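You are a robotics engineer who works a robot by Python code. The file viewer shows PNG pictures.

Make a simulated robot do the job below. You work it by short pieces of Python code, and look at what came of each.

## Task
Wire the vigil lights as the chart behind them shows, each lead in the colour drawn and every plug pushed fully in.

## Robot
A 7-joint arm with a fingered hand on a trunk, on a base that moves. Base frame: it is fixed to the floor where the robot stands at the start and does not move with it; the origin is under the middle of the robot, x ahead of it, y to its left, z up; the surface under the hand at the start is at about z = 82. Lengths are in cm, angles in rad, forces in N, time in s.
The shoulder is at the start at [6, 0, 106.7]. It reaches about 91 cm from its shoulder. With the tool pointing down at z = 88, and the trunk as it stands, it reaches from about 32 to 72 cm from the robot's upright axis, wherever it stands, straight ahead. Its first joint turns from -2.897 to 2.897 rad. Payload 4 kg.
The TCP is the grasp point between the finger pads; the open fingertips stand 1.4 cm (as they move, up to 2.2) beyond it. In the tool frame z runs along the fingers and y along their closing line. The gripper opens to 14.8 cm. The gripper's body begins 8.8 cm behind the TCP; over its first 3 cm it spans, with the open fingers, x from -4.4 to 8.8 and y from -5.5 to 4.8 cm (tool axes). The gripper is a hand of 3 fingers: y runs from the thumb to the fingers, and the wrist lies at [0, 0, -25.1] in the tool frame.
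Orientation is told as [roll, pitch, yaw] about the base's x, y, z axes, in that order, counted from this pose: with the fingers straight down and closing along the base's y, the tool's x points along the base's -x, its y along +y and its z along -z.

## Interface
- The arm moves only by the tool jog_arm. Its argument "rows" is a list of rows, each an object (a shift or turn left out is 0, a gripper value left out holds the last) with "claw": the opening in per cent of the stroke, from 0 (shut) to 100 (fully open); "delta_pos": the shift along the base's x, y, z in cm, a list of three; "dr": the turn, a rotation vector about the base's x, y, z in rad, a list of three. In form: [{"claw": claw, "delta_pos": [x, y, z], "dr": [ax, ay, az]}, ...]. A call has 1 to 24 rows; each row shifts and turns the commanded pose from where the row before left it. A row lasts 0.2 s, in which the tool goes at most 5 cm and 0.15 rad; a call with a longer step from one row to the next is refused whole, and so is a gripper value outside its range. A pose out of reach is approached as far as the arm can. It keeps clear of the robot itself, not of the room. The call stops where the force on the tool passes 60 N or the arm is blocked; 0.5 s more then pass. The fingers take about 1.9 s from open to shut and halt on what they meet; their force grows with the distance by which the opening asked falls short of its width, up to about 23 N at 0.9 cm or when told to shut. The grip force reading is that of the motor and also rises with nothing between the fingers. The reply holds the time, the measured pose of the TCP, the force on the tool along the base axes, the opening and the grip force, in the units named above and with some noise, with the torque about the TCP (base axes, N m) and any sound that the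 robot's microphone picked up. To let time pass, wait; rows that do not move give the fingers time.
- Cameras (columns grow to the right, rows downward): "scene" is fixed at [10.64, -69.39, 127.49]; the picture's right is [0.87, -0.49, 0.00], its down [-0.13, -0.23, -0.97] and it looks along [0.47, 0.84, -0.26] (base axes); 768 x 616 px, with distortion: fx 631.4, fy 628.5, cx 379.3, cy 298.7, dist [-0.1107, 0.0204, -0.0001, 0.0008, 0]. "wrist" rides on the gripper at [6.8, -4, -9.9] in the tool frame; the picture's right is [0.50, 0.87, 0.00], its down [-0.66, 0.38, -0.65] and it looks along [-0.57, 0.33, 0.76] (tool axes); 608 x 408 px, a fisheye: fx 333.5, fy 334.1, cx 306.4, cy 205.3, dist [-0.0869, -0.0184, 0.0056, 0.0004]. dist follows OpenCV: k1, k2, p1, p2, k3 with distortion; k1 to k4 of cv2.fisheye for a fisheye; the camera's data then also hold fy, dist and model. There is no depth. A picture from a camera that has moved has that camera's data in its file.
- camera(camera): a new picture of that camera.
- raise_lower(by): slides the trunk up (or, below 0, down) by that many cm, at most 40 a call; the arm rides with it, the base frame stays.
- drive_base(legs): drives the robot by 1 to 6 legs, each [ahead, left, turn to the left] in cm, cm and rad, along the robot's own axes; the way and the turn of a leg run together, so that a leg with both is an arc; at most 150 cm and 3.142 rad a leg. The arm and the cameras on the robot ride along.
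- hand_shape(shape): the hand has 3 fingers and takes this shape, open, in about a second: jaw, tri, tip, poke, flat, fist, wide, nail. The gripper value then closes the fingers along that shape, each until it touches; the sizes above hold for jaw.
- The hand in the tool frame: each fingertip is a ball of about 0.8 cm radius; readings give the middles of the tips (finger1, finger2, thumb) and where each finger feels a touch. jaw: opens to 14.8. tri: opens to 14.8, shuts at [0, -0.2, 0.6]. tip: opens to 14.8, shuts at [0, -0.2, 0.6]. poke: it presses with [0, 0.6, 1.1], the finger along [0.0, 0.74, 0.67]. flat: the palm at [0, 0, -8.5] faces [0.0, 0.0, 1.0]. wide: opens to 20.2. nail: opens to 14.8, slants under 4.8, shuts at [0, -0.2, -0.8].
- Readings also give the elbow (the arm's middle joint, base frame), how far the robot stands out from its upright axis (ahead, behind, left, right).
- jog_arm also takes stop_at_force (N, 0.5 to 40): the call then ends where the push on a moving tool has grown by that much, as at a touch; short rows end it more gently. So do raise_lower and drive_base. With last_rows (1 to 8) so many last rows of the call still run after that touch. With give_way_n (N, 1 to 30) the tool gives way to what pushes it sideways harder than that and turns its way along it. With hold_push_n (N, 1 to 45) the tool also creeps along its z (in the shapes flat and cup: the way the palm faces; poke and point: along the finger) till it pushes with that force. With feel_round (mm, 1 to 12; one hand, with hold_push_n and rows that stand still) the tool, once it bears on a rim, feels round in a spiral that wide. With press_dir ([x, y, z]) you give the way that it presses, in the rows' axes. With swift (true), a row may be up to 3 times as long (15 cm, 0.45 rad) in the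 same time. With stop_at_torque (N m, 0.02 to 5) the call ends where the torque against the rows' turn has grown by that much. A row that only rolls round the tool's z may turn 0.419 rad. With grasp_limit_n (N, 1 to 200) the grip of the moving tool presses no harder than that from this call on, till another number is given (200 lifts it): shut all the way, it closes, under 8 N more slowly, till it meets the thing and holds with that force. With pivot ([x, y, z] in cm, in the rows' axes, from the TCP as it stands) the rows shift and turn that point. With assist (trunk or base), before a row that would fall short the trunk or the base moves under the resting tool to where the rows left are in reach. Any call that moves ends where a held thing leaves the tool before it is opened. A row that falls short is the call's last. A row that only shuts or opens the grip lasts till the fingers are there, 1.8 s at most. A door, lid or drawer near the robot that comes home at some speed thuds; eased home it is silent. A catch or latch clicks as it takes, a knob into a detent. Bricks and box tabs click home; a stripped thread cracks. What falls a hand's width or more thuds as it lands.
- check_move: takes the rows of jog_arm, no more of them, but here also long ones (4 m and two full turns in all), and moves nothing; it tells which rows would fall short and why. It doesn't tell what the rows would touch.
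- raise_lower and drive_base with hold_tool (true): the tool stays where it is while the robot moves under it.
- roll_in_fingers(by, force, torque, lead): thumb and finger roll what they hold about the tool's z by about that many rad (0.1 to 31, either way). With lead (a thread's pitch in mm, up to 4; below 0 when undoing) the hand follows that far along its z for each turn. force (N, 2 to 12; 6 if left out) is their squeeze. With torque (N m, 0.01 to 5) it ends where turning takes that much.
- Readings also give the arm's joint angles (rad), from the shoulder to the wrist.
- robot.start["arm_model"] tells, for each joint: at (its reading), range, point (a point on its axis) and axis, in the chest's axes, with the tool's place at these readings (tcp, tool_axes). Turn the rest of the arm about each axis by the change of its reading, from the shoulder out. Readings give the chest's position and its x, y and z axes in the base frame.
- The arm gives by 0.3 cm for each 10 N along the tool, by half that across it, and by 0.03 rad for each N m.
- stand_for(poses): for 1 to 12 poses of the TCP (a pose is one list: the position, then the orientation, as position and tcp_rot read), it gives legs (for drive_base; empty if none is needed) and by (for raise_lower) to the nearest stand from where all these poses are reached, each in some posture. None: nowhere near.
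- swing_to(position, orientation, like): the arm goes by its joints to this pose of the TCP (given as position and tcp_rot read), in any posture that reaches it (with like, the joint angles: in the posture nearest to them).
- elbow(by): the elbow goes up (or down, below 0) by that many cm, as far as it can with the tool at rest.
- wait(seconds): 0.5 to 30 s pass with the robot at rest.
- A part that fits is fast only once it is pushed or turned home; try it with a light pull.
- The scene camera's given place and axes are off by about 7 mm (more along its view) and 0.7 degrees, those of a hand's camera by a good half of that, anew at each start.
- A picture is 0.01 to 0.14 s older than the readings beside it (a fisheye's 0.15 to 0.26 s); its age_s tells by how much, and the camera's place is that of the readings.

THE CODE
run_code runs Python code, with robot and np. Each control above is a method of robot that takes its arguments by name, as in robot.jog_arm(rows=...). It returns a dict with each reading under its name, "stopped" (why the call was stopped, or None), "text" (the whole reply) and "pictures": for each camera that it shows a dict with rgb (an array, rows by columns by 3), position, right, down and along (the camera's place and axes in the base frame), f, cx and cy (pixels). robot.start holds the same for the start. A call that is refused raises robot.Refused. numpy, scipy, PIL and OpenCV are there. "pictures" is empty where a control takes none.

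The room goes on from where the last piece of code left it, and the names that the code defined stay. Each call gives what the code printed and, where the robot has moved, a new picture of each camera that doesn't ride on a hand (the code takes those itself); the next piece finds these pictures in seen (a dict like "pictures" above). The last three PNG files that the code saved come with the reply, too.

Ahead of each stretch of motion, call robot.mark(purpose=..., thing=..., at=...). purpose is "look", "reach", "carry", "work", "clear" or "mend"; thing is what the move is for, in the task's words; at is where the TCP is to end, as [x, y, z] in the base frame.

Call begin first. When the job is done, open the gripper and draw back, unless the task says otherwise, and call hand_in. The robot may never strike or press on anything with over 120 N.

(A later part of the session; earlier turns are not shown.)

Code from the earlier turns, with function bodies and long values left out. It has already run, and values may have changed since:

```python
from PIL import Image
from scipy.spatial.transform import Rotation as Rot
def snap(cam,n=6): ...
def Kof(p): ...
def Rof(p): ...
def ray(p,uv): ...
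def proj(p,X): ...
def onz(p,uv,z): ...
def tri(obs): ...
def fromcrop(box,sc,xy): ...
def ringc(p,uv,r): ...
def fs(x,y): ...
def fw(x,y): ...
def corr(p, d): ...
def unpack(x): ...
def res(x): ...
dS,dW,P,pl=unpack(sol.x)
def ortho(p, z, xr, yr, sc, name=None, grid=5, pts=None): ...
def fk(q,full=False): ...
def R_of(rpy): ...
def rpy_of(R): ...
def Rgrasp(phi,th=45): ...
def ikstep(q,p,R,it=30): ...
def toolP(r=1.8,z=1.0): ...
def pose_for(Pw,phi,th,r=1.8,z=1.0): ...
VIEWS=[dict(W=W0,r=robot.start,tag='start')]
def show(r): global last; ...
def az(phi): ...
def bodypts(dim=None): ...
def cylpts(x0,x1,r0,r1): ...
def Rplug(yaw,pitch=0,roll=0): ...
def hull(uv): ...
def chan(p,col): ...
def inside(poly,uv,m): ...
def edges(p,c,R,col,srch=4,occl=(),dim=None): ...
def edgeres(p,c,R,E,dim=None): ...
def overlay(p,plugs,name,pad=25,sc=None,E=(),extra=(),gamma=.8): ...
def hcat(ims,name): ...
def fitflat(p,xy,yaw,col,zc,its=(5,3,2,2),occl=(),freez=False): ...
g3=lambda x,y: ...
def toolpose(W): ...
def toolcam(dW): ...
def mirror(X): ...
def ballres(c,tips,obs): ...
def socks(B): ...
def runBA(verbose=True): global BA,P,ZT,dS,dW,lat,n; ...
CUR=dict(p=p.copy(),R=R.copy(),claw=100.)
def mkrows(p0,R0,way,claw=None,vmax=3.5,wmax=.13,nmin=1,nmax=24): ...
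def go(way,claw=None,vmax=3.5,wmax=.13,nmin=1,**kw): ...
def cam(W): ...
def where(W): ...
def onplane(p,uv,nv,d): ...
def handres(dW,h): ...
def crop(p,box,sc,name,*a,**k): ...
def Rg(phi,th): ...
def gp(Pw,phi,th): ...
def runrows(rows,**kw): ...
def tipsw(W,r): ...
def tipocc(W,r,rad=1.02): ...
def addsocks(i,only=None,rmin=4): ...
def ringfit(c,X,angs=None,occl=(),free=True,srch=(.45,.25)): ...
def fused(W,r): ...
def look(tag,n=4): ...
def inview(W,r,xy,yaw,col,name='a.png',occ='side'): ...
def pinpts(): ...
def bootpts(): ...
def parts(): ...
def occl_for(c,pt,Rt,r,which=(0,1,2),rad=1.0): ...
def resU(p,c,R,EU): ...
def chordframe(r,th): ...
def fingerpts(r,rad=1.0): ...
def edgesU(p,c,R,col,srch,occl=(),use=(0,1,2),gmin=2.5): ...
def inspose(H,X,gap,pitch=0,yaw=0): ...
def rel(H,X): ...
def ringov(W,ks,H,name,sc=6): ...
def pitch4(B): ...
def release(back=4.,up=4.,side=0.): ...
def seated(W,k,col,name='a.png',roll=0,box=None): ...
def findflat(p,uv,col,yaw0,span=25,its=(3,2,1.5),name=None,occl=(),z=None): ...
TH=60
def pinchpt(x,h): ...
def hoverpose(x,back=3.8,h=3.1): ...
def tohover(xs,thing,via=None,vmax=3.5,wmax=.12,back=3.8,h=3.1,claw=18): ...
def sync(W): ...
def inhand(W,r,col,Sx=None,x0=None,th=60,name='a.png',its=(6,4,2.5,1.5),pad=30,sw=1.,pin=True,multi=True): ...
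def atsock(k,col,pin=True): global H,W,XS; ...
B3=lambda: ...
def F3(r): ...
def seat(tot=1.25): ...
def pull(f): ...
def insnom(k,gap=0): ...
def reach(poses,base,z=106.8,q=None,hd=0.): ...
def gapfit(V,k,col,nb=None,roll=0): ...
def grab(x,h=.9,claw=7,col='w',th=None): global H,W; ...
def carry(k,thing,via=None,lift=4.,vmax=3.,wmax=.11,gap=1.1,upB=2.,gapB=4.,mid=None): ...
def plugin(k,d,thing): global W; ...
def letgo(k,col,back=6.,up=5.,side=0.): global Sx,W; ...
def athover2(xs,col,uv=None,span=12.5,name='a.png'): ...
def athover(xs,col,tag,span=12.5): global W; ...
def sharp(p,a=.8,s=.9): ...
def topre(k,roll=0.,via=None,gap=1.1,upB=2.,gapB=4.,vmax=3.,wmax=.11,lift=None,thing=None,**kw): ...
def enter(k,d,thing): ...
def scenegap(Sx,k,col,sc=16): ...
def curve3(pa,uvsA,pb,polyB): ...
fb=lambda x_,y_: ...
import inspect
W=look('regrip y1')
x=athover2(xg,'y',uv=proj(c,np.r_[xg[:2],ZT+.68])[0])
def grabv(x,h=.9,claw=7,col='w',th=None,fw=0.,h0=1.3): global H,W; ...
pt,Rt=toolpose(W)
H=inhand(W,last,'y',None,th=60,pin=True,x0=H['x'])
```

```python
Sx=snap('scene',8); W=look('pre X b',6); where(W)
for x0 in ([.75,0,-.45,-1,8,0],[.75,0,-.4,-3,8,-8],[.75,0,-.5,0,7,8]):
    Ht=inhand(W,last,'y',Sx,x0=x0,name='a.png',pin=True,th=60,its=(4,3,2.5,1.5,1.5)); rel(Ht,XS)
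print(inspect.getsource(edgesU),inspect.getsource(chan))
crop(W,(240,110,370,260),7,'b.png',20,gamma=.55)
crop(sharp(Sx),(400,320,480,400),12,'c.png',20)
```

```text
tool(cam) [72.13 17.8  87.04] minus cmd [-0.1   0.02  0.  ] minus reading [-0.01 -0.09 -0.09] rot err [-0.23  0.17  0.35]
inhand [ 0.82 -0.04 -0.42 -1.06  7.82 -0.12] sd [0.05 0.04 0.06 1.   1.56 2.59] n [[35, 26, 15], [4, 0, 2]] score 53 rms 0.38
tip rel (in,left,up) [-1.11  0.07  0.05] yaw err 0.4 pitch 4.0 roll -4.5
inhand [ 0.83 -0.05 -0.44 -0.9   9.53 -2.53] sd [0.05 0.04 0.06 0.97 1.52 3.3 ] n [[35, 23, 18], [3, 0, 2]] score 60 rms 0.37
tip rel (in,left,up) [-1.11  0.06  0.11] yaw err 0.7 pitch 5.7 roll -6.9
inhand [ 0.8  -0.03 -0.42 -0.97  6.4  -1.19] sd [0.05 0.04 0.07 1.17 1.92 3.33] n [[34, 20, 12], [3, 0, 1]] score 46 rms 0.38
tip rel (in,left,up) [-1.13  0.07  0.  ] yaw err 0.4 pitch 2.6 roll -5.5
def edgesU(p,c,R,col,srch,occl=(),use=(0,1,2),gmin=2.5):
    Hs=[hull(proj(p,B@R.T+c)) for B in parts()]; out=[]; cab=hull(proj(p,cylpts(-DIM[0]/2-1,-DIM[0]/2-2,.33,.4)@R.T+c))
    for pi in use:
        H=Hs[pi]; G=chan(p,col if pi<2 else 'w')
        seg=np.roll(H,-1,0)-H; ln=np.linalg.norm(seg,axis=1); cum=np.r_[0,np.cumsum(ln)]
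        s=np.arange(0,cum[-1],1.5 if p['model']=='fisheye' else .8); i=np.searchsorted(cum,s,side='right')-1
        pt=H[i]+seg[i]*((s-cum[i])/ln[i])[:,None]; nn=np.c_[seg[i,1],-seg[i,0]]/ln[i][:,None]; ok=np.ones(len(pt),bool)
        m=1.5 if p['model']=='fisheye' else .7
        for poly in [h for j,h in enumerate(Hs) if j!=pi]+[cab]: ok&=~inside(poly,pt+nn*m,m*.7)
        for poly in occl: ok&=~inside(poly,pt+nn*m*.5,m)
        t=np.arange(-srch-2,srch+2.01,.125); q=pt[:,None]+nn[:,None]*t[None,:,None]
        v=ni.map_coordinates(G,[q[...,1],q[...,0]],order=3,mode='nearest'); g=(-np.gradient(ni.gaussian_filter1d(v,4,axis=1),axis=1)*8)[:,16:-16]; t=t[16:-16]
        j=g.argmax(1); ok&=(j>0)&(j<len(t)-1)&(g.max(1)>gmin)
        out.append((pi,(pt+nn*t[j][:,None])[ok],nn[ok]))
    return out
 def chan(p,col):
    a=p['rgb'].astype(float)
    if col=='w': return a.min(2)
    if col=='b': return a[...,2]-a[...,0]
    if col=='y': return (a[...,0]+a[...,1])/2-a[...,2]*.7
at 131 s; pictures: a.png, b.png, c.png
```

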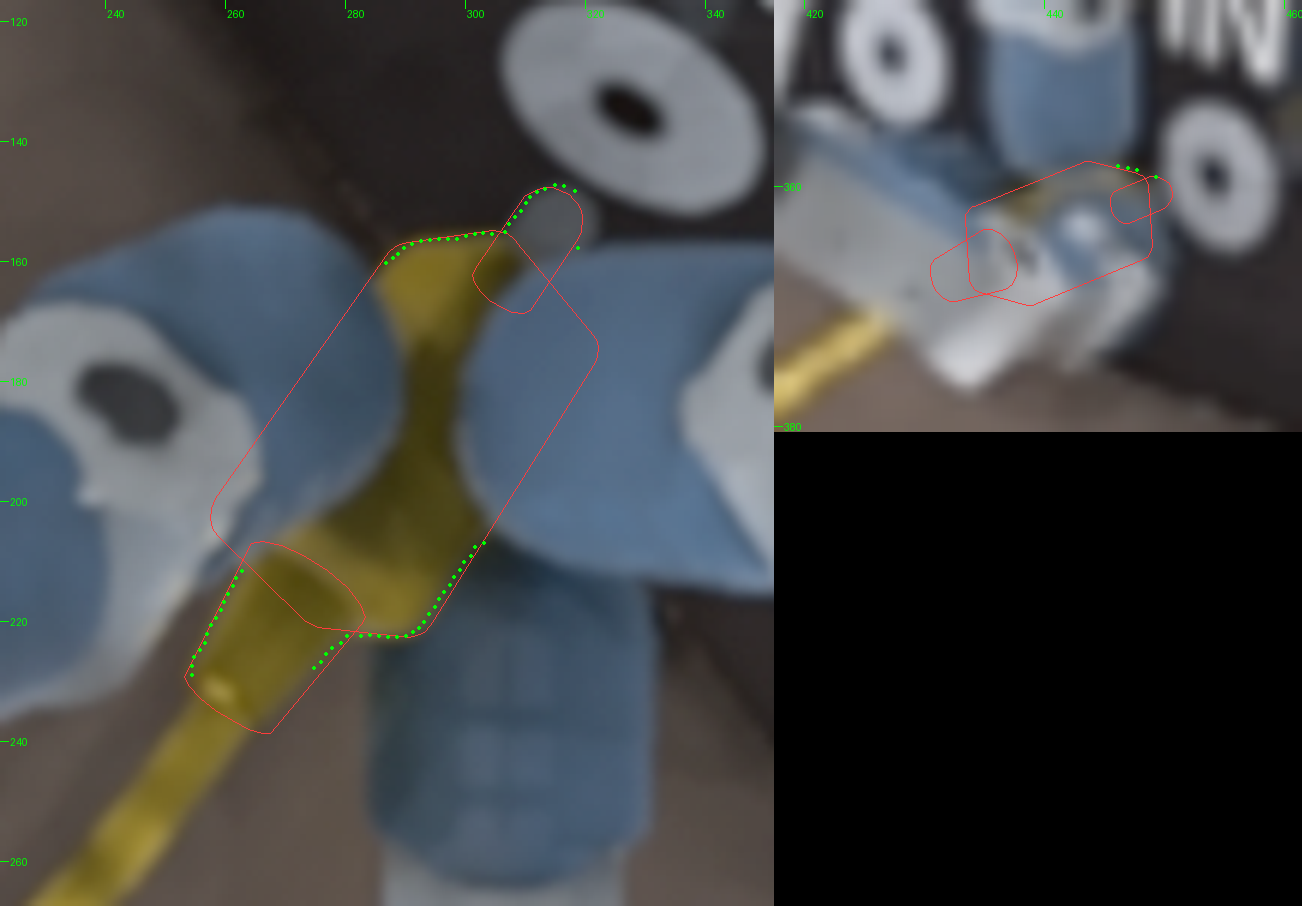

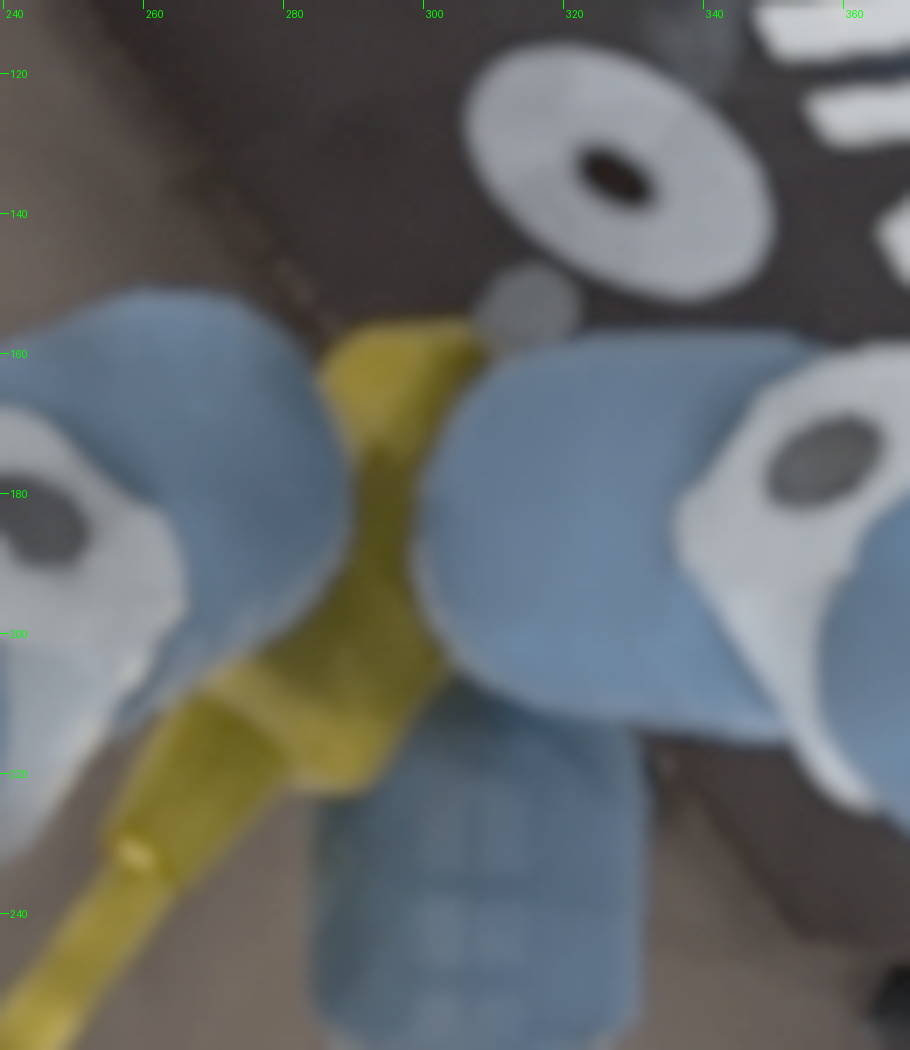

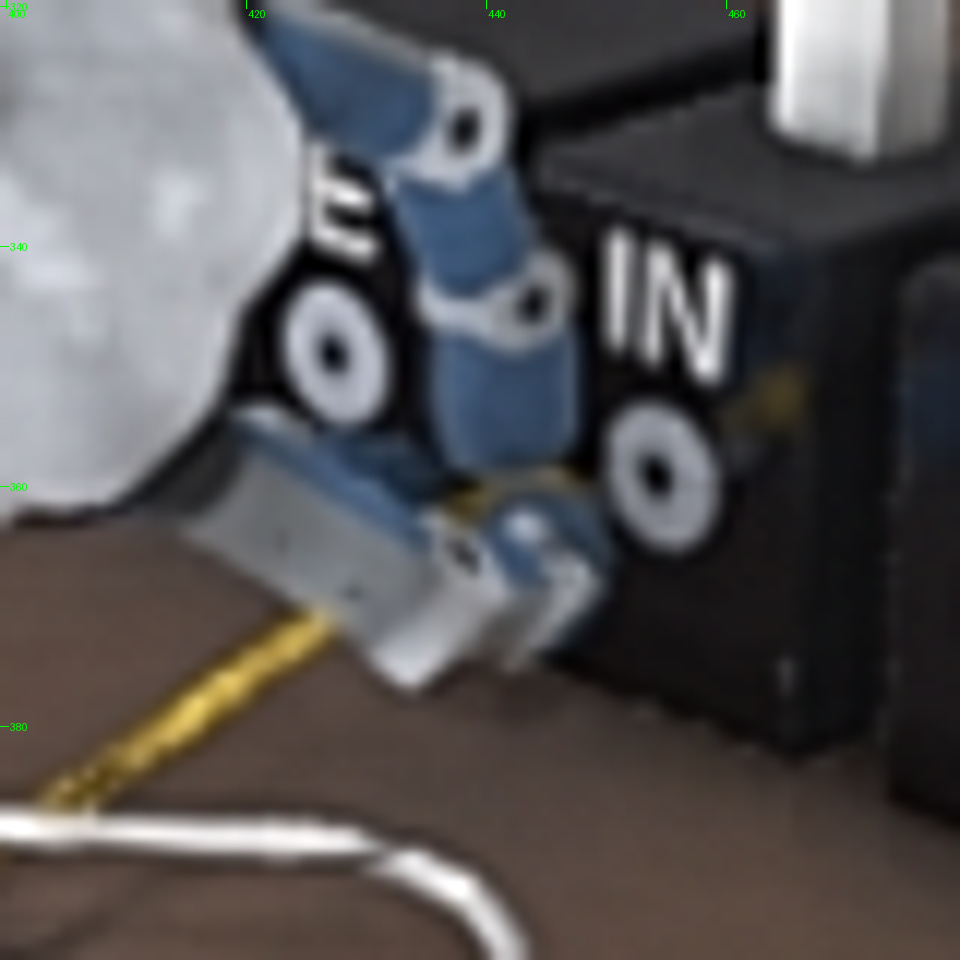

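```python
H=inhand(W,last,'y',None,x0=[.83,-.05,-.44,-.9,10.5,-3],name='a.png',pin=True,th=60,its=(3,2.5,1.5,1.5)); d=rel(H,XS)
if abs(d[1])<.2 and abs(d[2]-.12)<.12:
    ok=enter('X',d,'yellow lead, second plug into the cross IN'); print(ok)
    W=look('ent X'); where(W); crop(W,(220,110,390,270),5,'b.png',20,gamma=.7)
```

```text
inhand [ 0.81 -0.04 -0.42 -1.02  9.74 -2.11] sd [0.05 0.04 0.07 1.09 1.67 3.55] n [[35, 19, 18]] score 58 rms 0.34
tip rel (in,left,up) [-1.13  0.07  0.13] yaw err 0.6 pitch 6.0 roll -6.5
t 133.0 stop None pos [73.62, 18.11, 87.35] rot [0.584, 0.745, -2.243] F [-2.8, 0.2, 0.5] T [-0.03, 0.01, -0.05] w 1.06 g 2.6
   tips [[0.8, 0.35, 0.37], [-0.93, 0.96, 0.62], [-0.02, -1.32, 0.53]] q [0.093, 0.857, 0.309, 1.691, 0.414, -0.33, 0.447]
    {'mean force': [-2.26, -0.79, -0.32], 'touch': [None, [-0.79, 0.5, 0.6], [-0.17, -0.77, 0.68]], "joints allow a turn about the tool's z of": [4.363, -6.283]}
F [-2.37 -0.36 -0.32] travel [ 1.5  -0.06  0.22]
True
tool(cam) [73.6  18.08 87.32] minus cmd [-0.15  0.06  0.14] minus reading [-0.02 -0.03 -0.03] rot err [-0.21 -0.37  0.37]
at 133 s; pictures: scene, a.png, b.png
```

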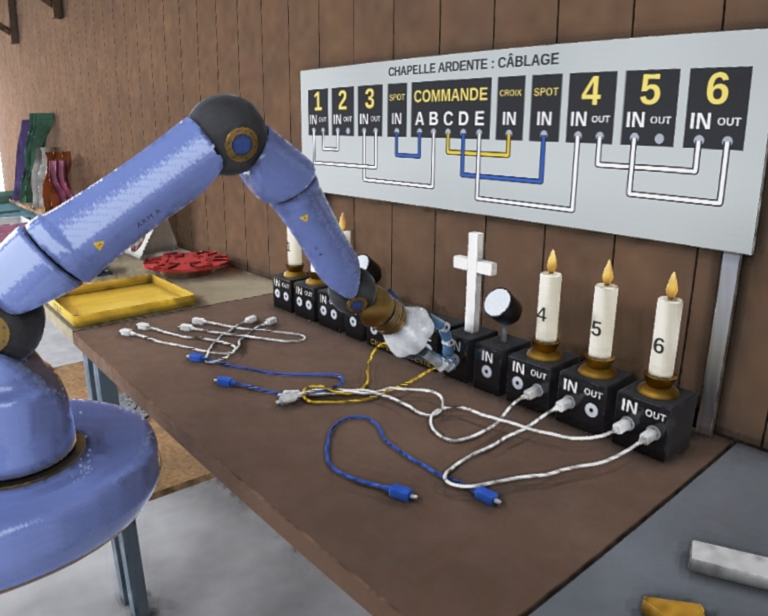

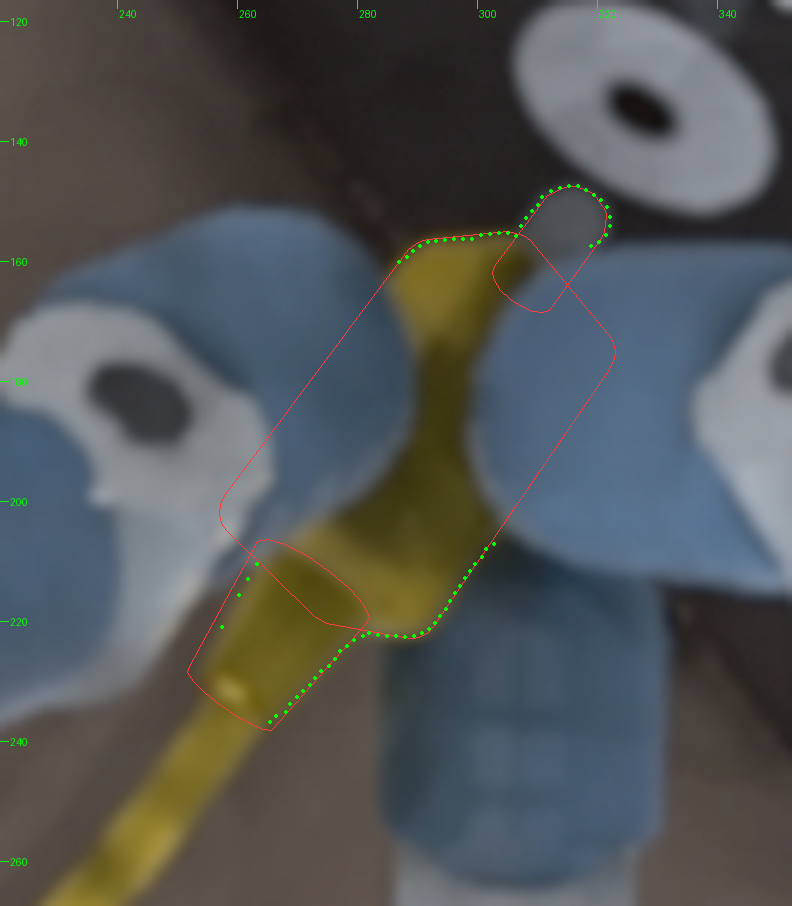

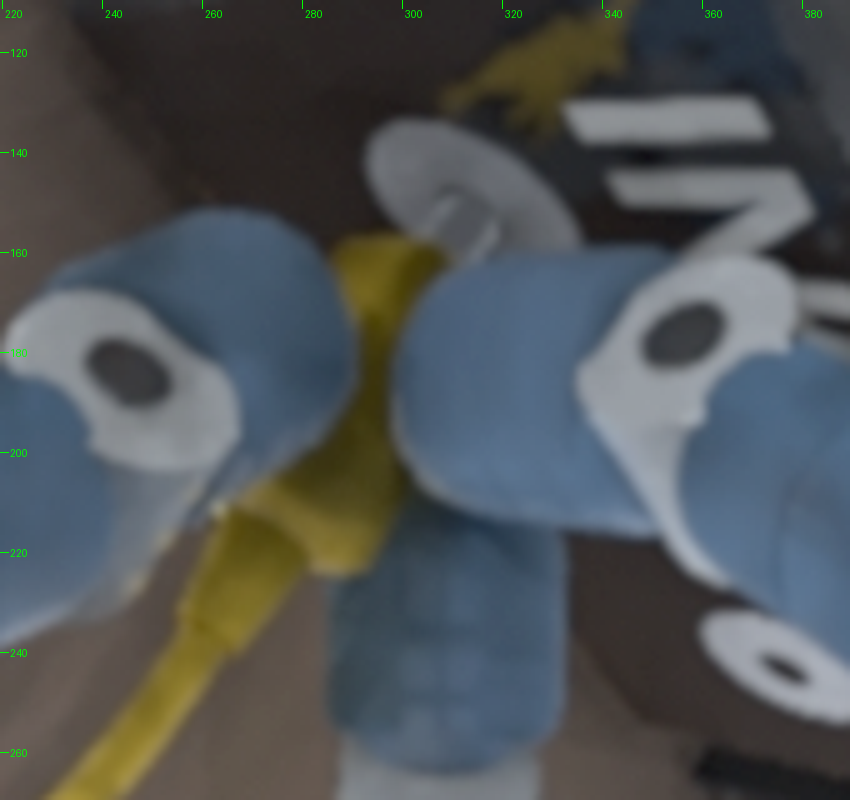

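```python
r=runrows([dict(claw=4.4),dict(),dict()]); print(F3(r))
W=look('ent X2'); where(W); crop(W,(220,110,390,270),5,'b.png',20,gamma=.7)
```

```text
t 134.1 stop None pos [73.65, 18.1, 87.4] rot [0.584, 0.745, -2.242] F [-2.0, -0.2, 1.0] T [0.03, -0.02, -0.02] w 1.05 g 11.0
   tips [[0.36, 0.15, 0.09], [-0.91, 0.92, 0.53], [-0.02, -1.23, 0.62]] q [0.094, 0.857, 0.309, 1.691, 0.414, -0.332, 0.447]
    {'mean force': [-2.35, -0.13, 0.31], 'touch': [[-0.1, 0.41, 0.86], [-0.67, 0.58, 0.46], [-0.19, -0.83, 0.6]], "joints allow a turn about the tool's z of": [4.363, -6.283]}
[-2.33  0.31  0.31]
tool(cam) [73.62 18.07 87.37] minus cmd [-0.12  0.05  0.19] minus reading [-0.03 -0.03 -0.03] rot err [-0.22 -0.47  0.37]
at 134 s; pictures: scene, b.png
```

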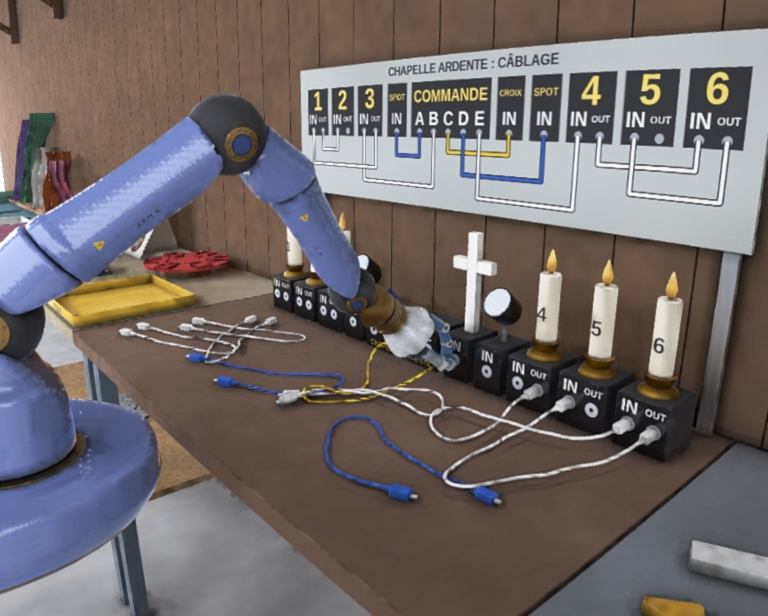

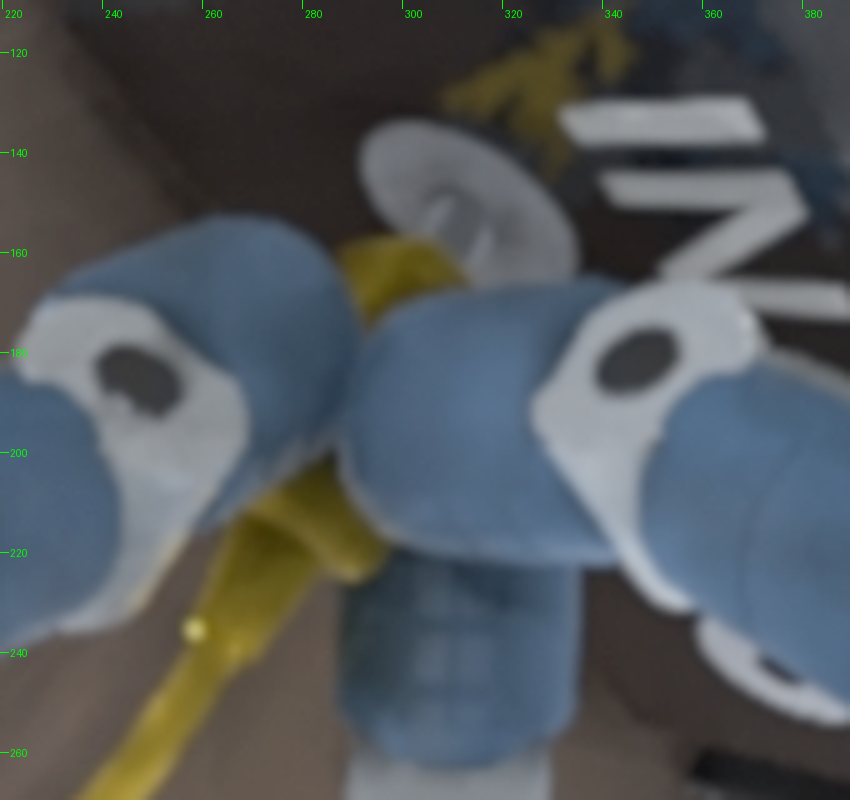

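```python
r,f=seat(1.25)
W=look('push X'); where(W); Vpush=VIEWS[-1]; Spush=snap('scene',8); crop(W,(220,110,390,270),5,'b.png',20,gamma=.7)
```

```text
t 136.3 stop None pos [74.41, 18.25, 87.31] rot [0.582, 0.744, -2.245] F [-10.1, -0.7, 2.0] T [-0.01, 0.07, -0.01] w 1.12 g 11.6
   tips [[0.26, 0.08, 0.02], [-1.02, 0.9, 0.5], [0.0, -1.27, 0.58]] q [0.07, 0.873, 0.286, 1.648, 0.436, -0.3, 0.435]
    {'mean force': [-11.21, -1.04, 3.16], 'touch': [[-0.33, 0.28, 0.92], [-0.83, 0.49, 0.47], [-0.19, -0.8, 0.59]], "joints allow a turn about the tool's z of": [4.363, -6.283], 'heard': 'snap'}
F [-11.21   1.06   3.16] heard snap
tool(cam) [74.43 18.2  87.28] minus cmd [-0.54 -0.05  0.1 ] minus reading [ 0.02 -0.05 -0.03] rot err [-0.33 -0.13  0.42]
at 136 s; pictures: scene, b.png
```

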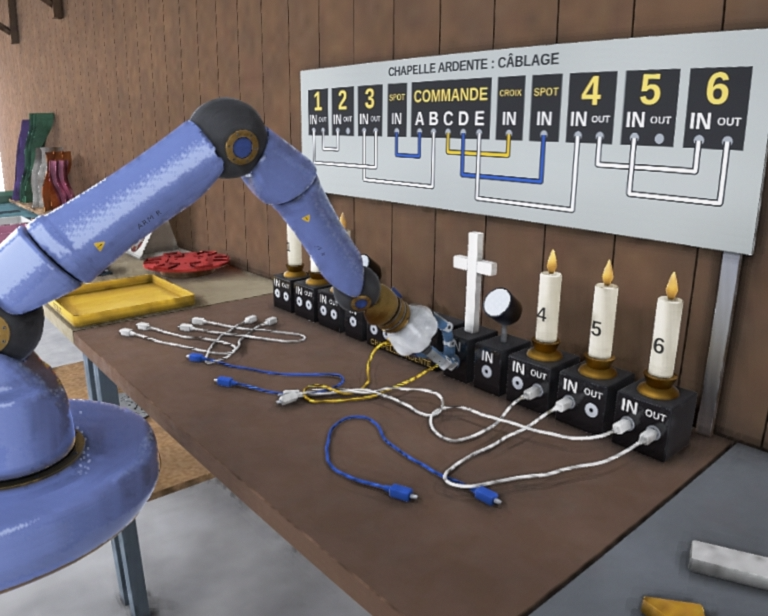

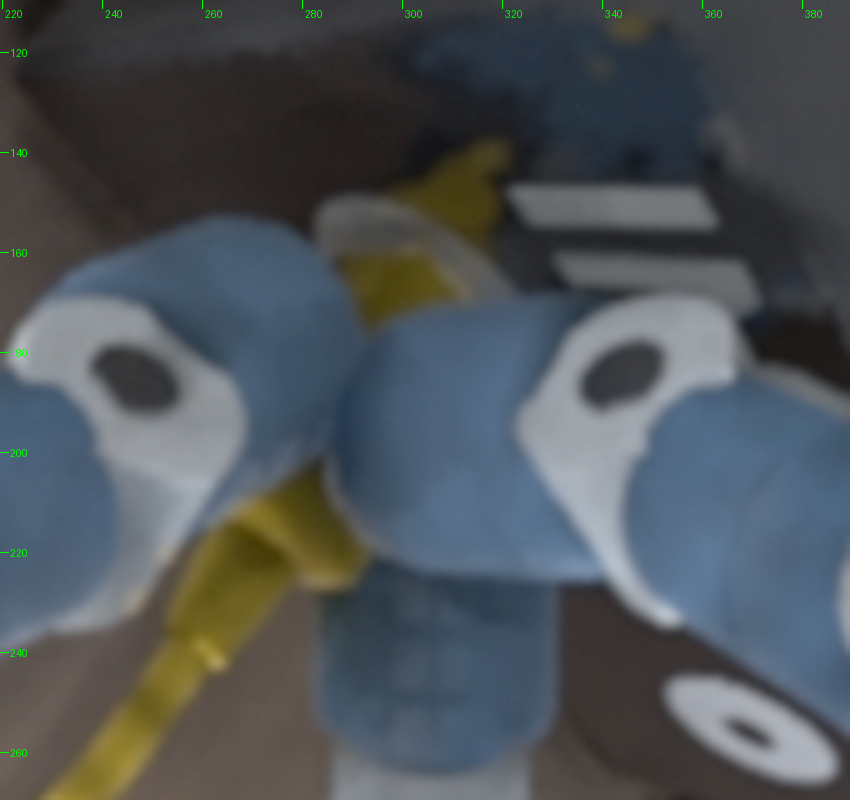

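```python
f=pull(f)
W=look('pull X'); where(W); Vpull=VIEWS[-1]
hcat([crop(V['W'],(270,135,340,190),13,'/tmp/x.png',10,gamma=.6) for V in (Vpush,Vpull)],'b.png')
hcat([gapfit(V,'X','y') for V in (Vpush,Vpull)],'a.png')
```

```text
t 137.8 stop None pos [74.24, 18.21, 87.14] rot [0.585, 0.748, -2.243] F [1.6, 1.9, 2.8] T [0.0, -0.06, 0.01] w 0.96 g 10.8
   tips [[0.35, 0.25, 0.1], [-1.03, 1.09, 0.46], [-0.01, -1.11, 0.65]] q [0.082, 0.871, 0.3, 1.663, 0.422, -0.319, 0.442]
    {'mean force': [1.71, 1.46, 1.74], 'touch': [[-0.23, 0.42, 0.97], [-0.72, 0.54, 0.51], [-0.22, -0.81, 0.48]], "joints allow a turn about the tool's z of": [4.363, -6.283]}
pull F [1.95 1.12 1.74]
tool(cam) [74.25 18.22 87.1 ] minus cmd [ 0.01  0.11 -0.08] minus reading [ 0.01  0.01 -0.04] rot err [-0.23 -0.4   0.33]
push X X gap 0.07 yaw 1.9 pitch -0.1 roll -2.3 ring off [0.03 0.02] 20
pull X X gap 0.10 yaw -0.1 pitch 0.1 roll -2.2 ring off [ 0.06 -0.05] 25
at 138 s; pictures: scene, b.png, a.png
```

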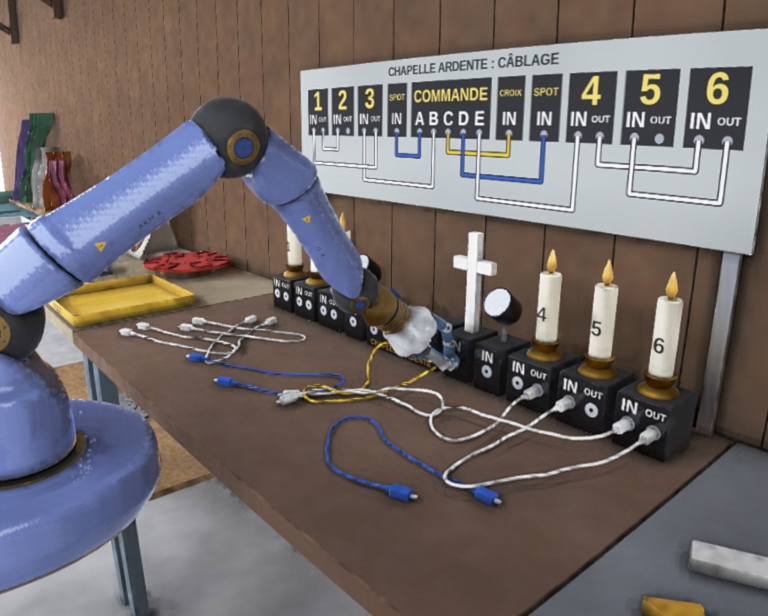

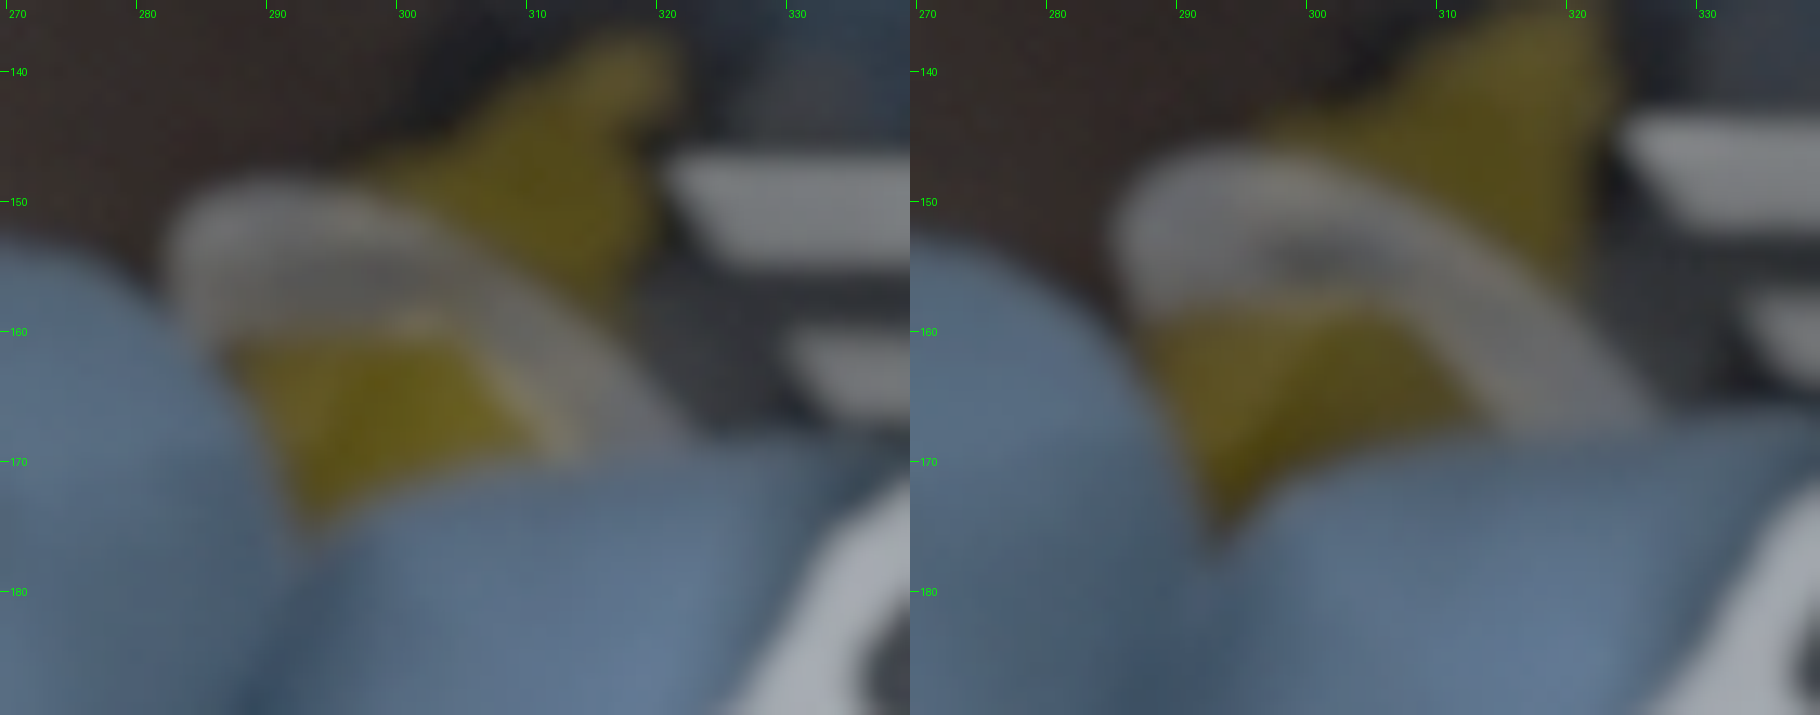

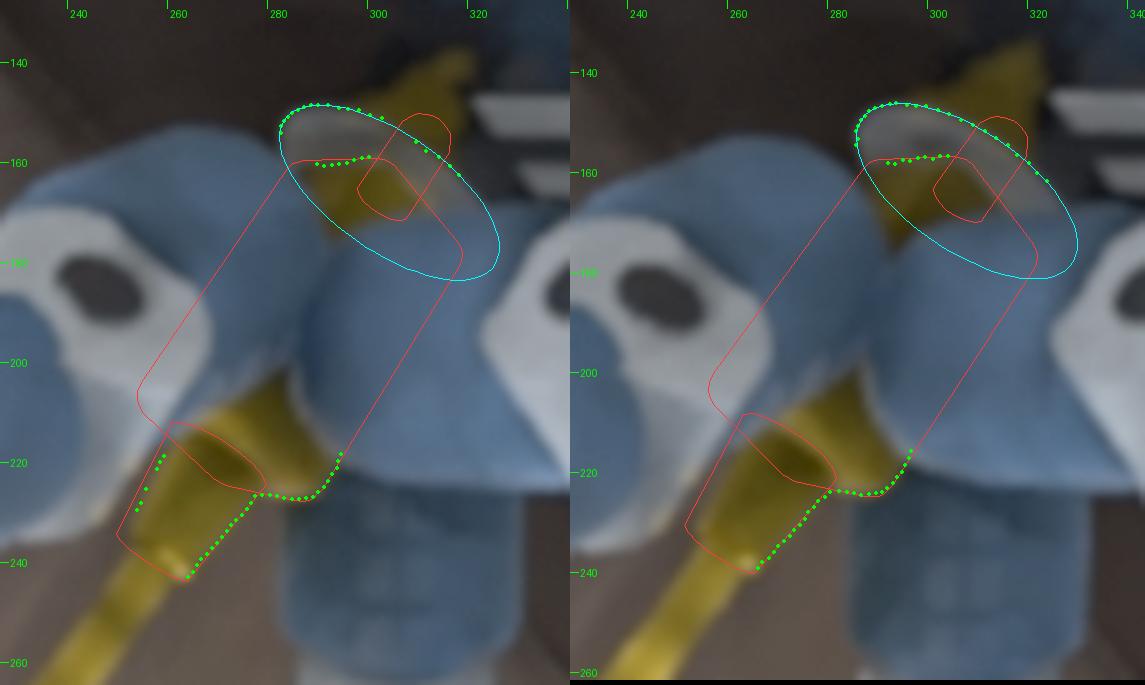

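```python
letgo('X','y',back=6,up=6,side=0)
crop(sharp(Sx),(200,330,540,520),5,'b.png',20)
ortho(corr(Sx,dS),ZT+.4,(30,86),(-28,58),20,'c.png')
```

```text
t 140.6 stop None pos [68.26, 16.93, 93.24] rot [0.585, 0.746, -2.243] F [-0.1, 0.0, -0.4] T [0.01, -0.03, 0.0] w 2.76 g 0.1
   tips [[1.83, 0.98, 0.48], [-1.84, 1.13, 0.6], [0.02, -2.07, 0.6]] q [0.157, 0.62, 0.353, 1.932, 0.412, -0.33, 0.483]
    {"joints allow a turn about the tool's z of": [4.363, -6.283]}
tool(cam) [68.19 16.98 93.27] minus cmd [-0.15 -0.02  0.09] minus reading [-0.07  0.05  0.03] rot err [-0.23 -0.38  0.39]
after X X gap 0.18 yaw 0.8 pitch -0.3 roll 6.3 ring off [-0.09  0.02] 36
at 141 s; pictures: scene, a.png, b.png, c.png
```

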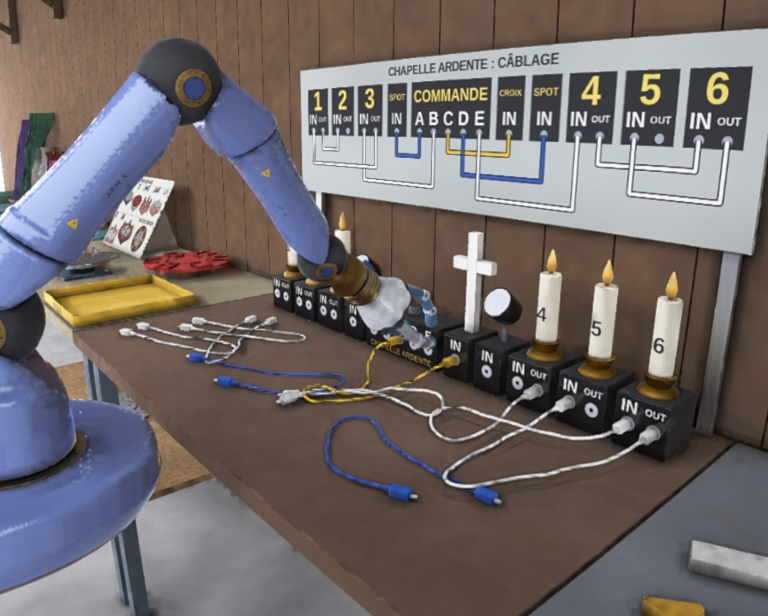

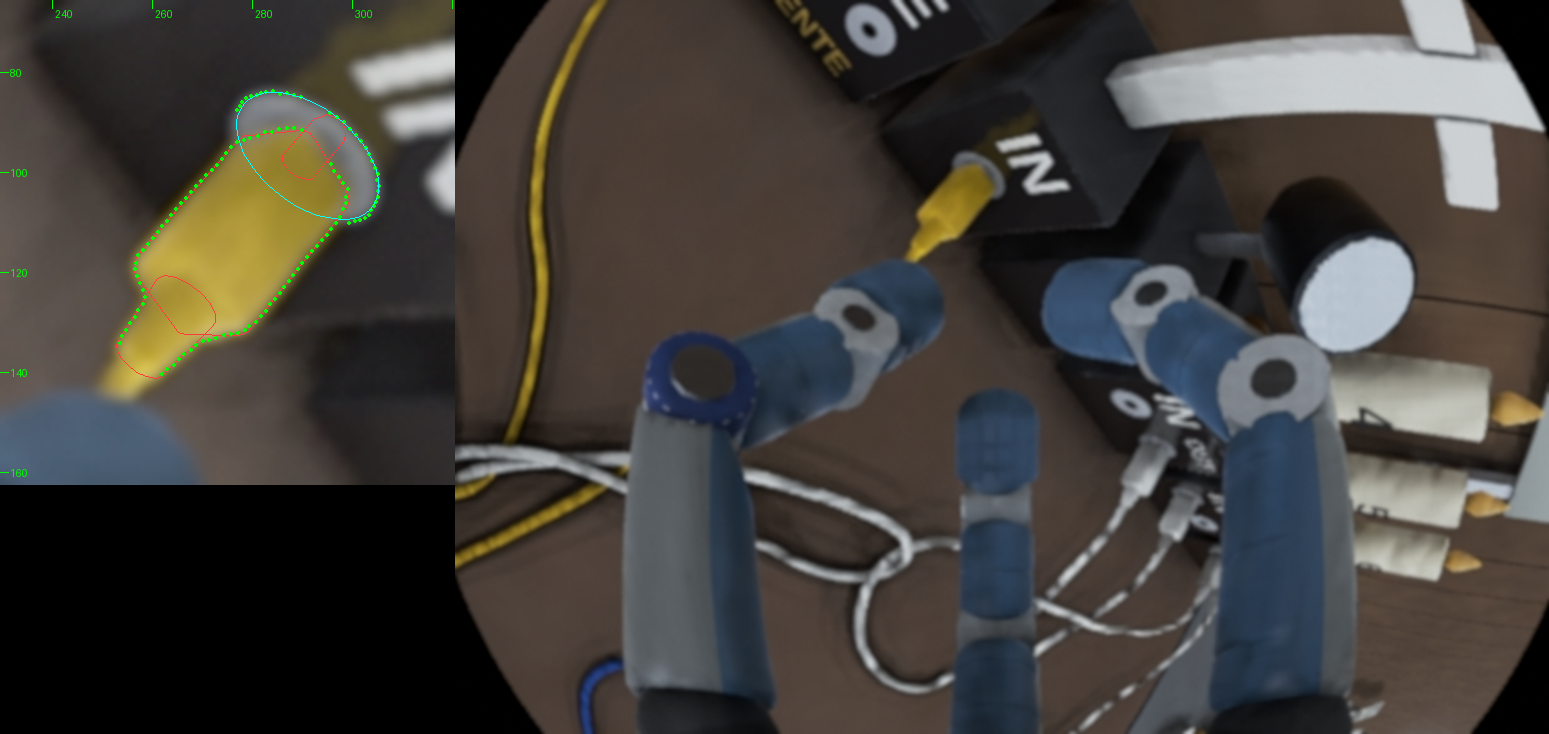

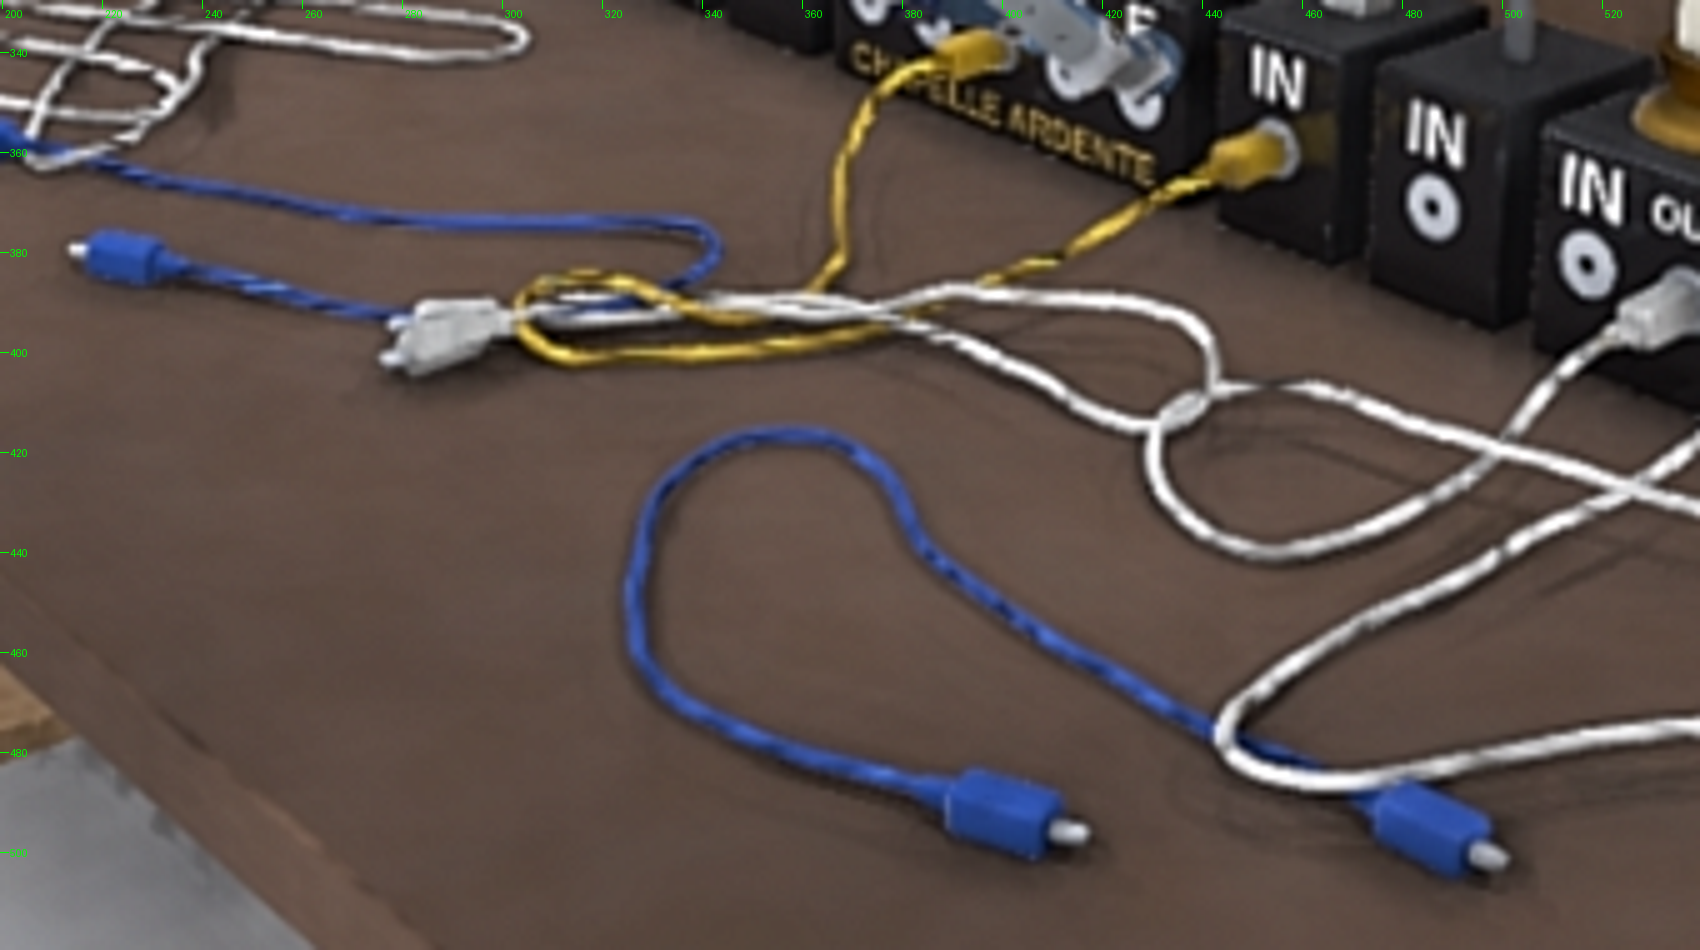

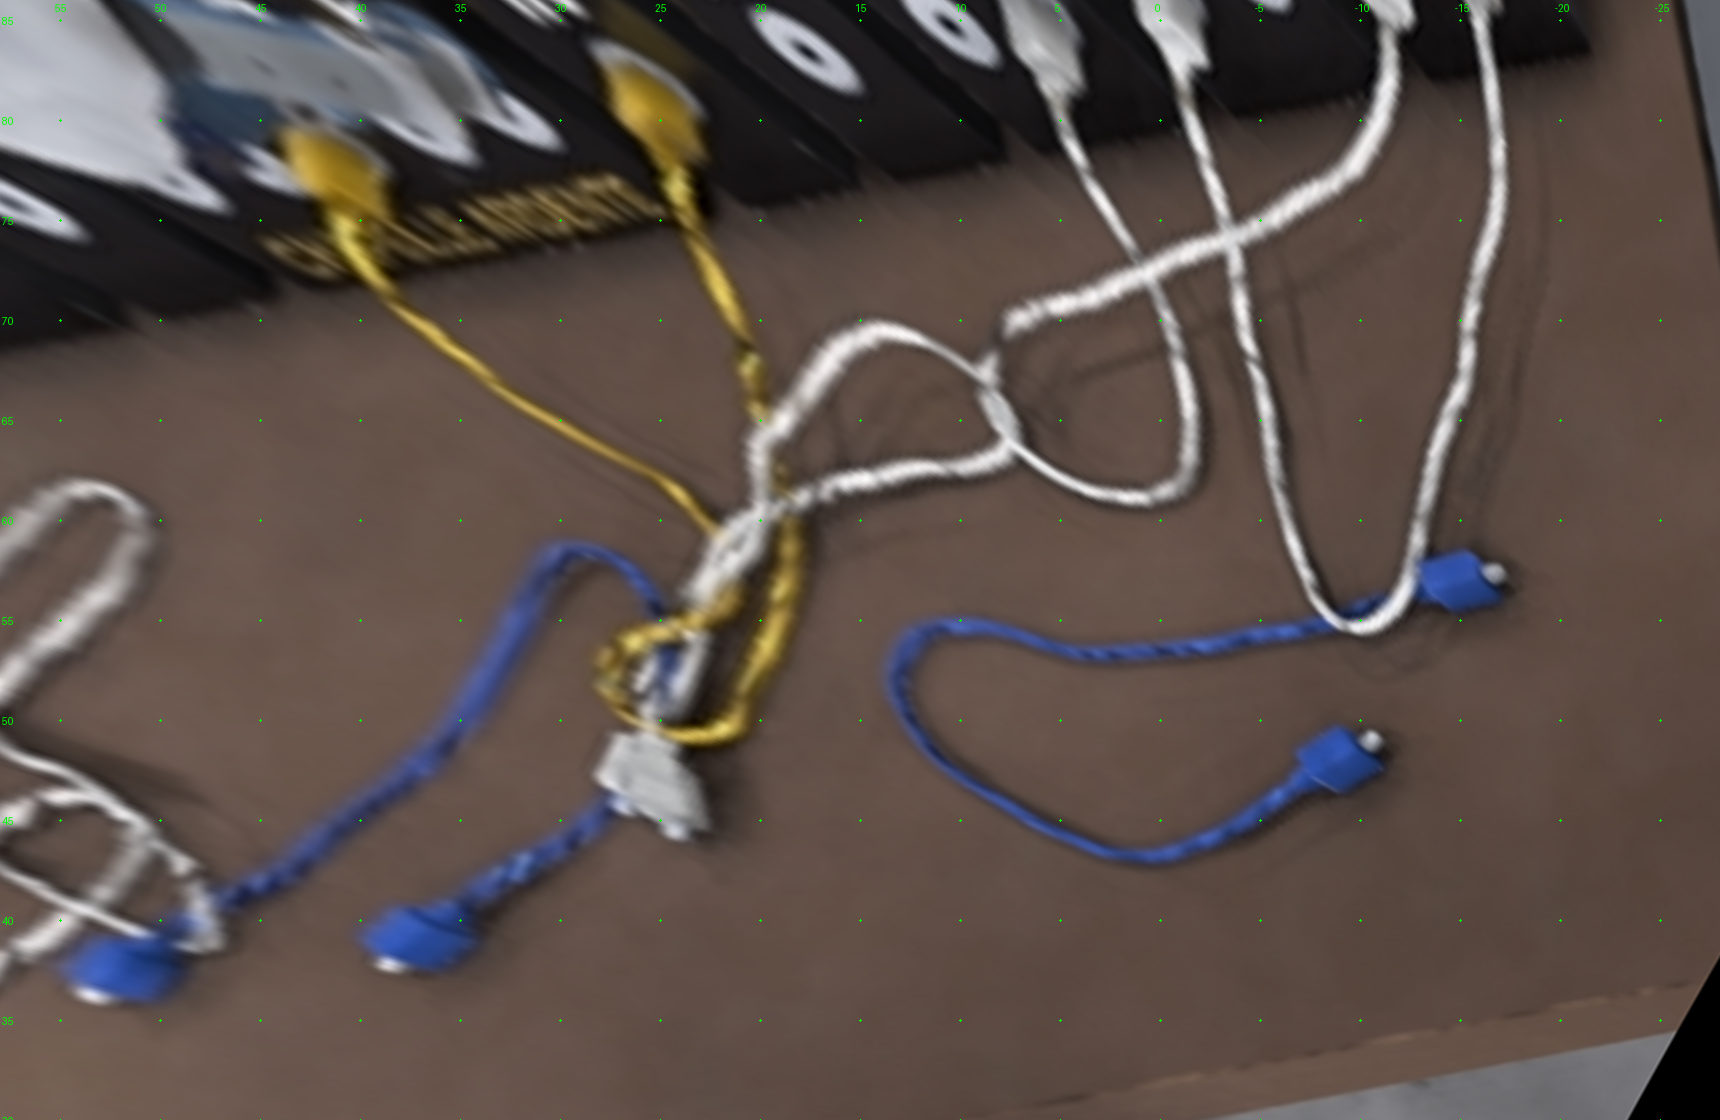

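```python
print([(i,V['tag']) for i,V in enumerate(VIEWS)])
Sx=snap('scene',14); cs=corr(Sx,dS)
xb2,im2=findflat(cs,(486,495),'b',-75); xb1,im1=findflat(cs,(400,492),'b',-67)
hcat([im2,im1],'a.png')
crop(sharp(Sx),(420,440,560,520),12,'b.png',10,gamma=.7)
crop(sharp(Sx),(265,365,385,420),15,'c.png',10,gamma=.9)
```

```text
[(0, 'start'), (1, 'pre w1'), (2, 'hover w1'), (3, 'down w1'), (4, 'grip w1'), (5, 'lift w1'), (6, 'down w1 b'), (7, 'grip w1 b'), (8, 'lift w1 b'), (9, 'pre 6O'), (10, 'in 6O'), (11, 'in 6O b'), (12, 'after 6O'), (13, 'hover w2'), (14, 'grip'), (15, 'pre 5I'), (16, 'in 5I'), (17, 'after 5I'), (18, 'drove'), (19, 'hover w3'), (20, 'grip'), (21, 'pre 4O'), (22, 'in 4O'), (23, 'after 4O'), (24, 'hover w4'), (25, 'grip'), (26, 'mid w4'), (27, 'pre 6I'), (28, 'in 6I'), (29, 'after 6I'), (30, 'hover y2'), (31, 'grip'), (32, 'pre C'), (33, 'in C'), (34, 'after C'), (35, 'hov y1'), (36, 'grip'), (37, 'grip y1b'), (38, 'regrip y1'), (39, 'grip'), (40, 'pre X'), (41, 'pre X b'), (42, 'ent X'), (43, 'ent X2'), (44, 'push X'), (45, 'pull X'), (46, 'after X')]
plug [ 56.66 -15.32 -74.98] score 61/80 rms 0.39
plug [ 47.81  -9.31 -56.06] score 62/84 rms 0.42
at 141 s; pictures: a.png, b.png, c.png
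```

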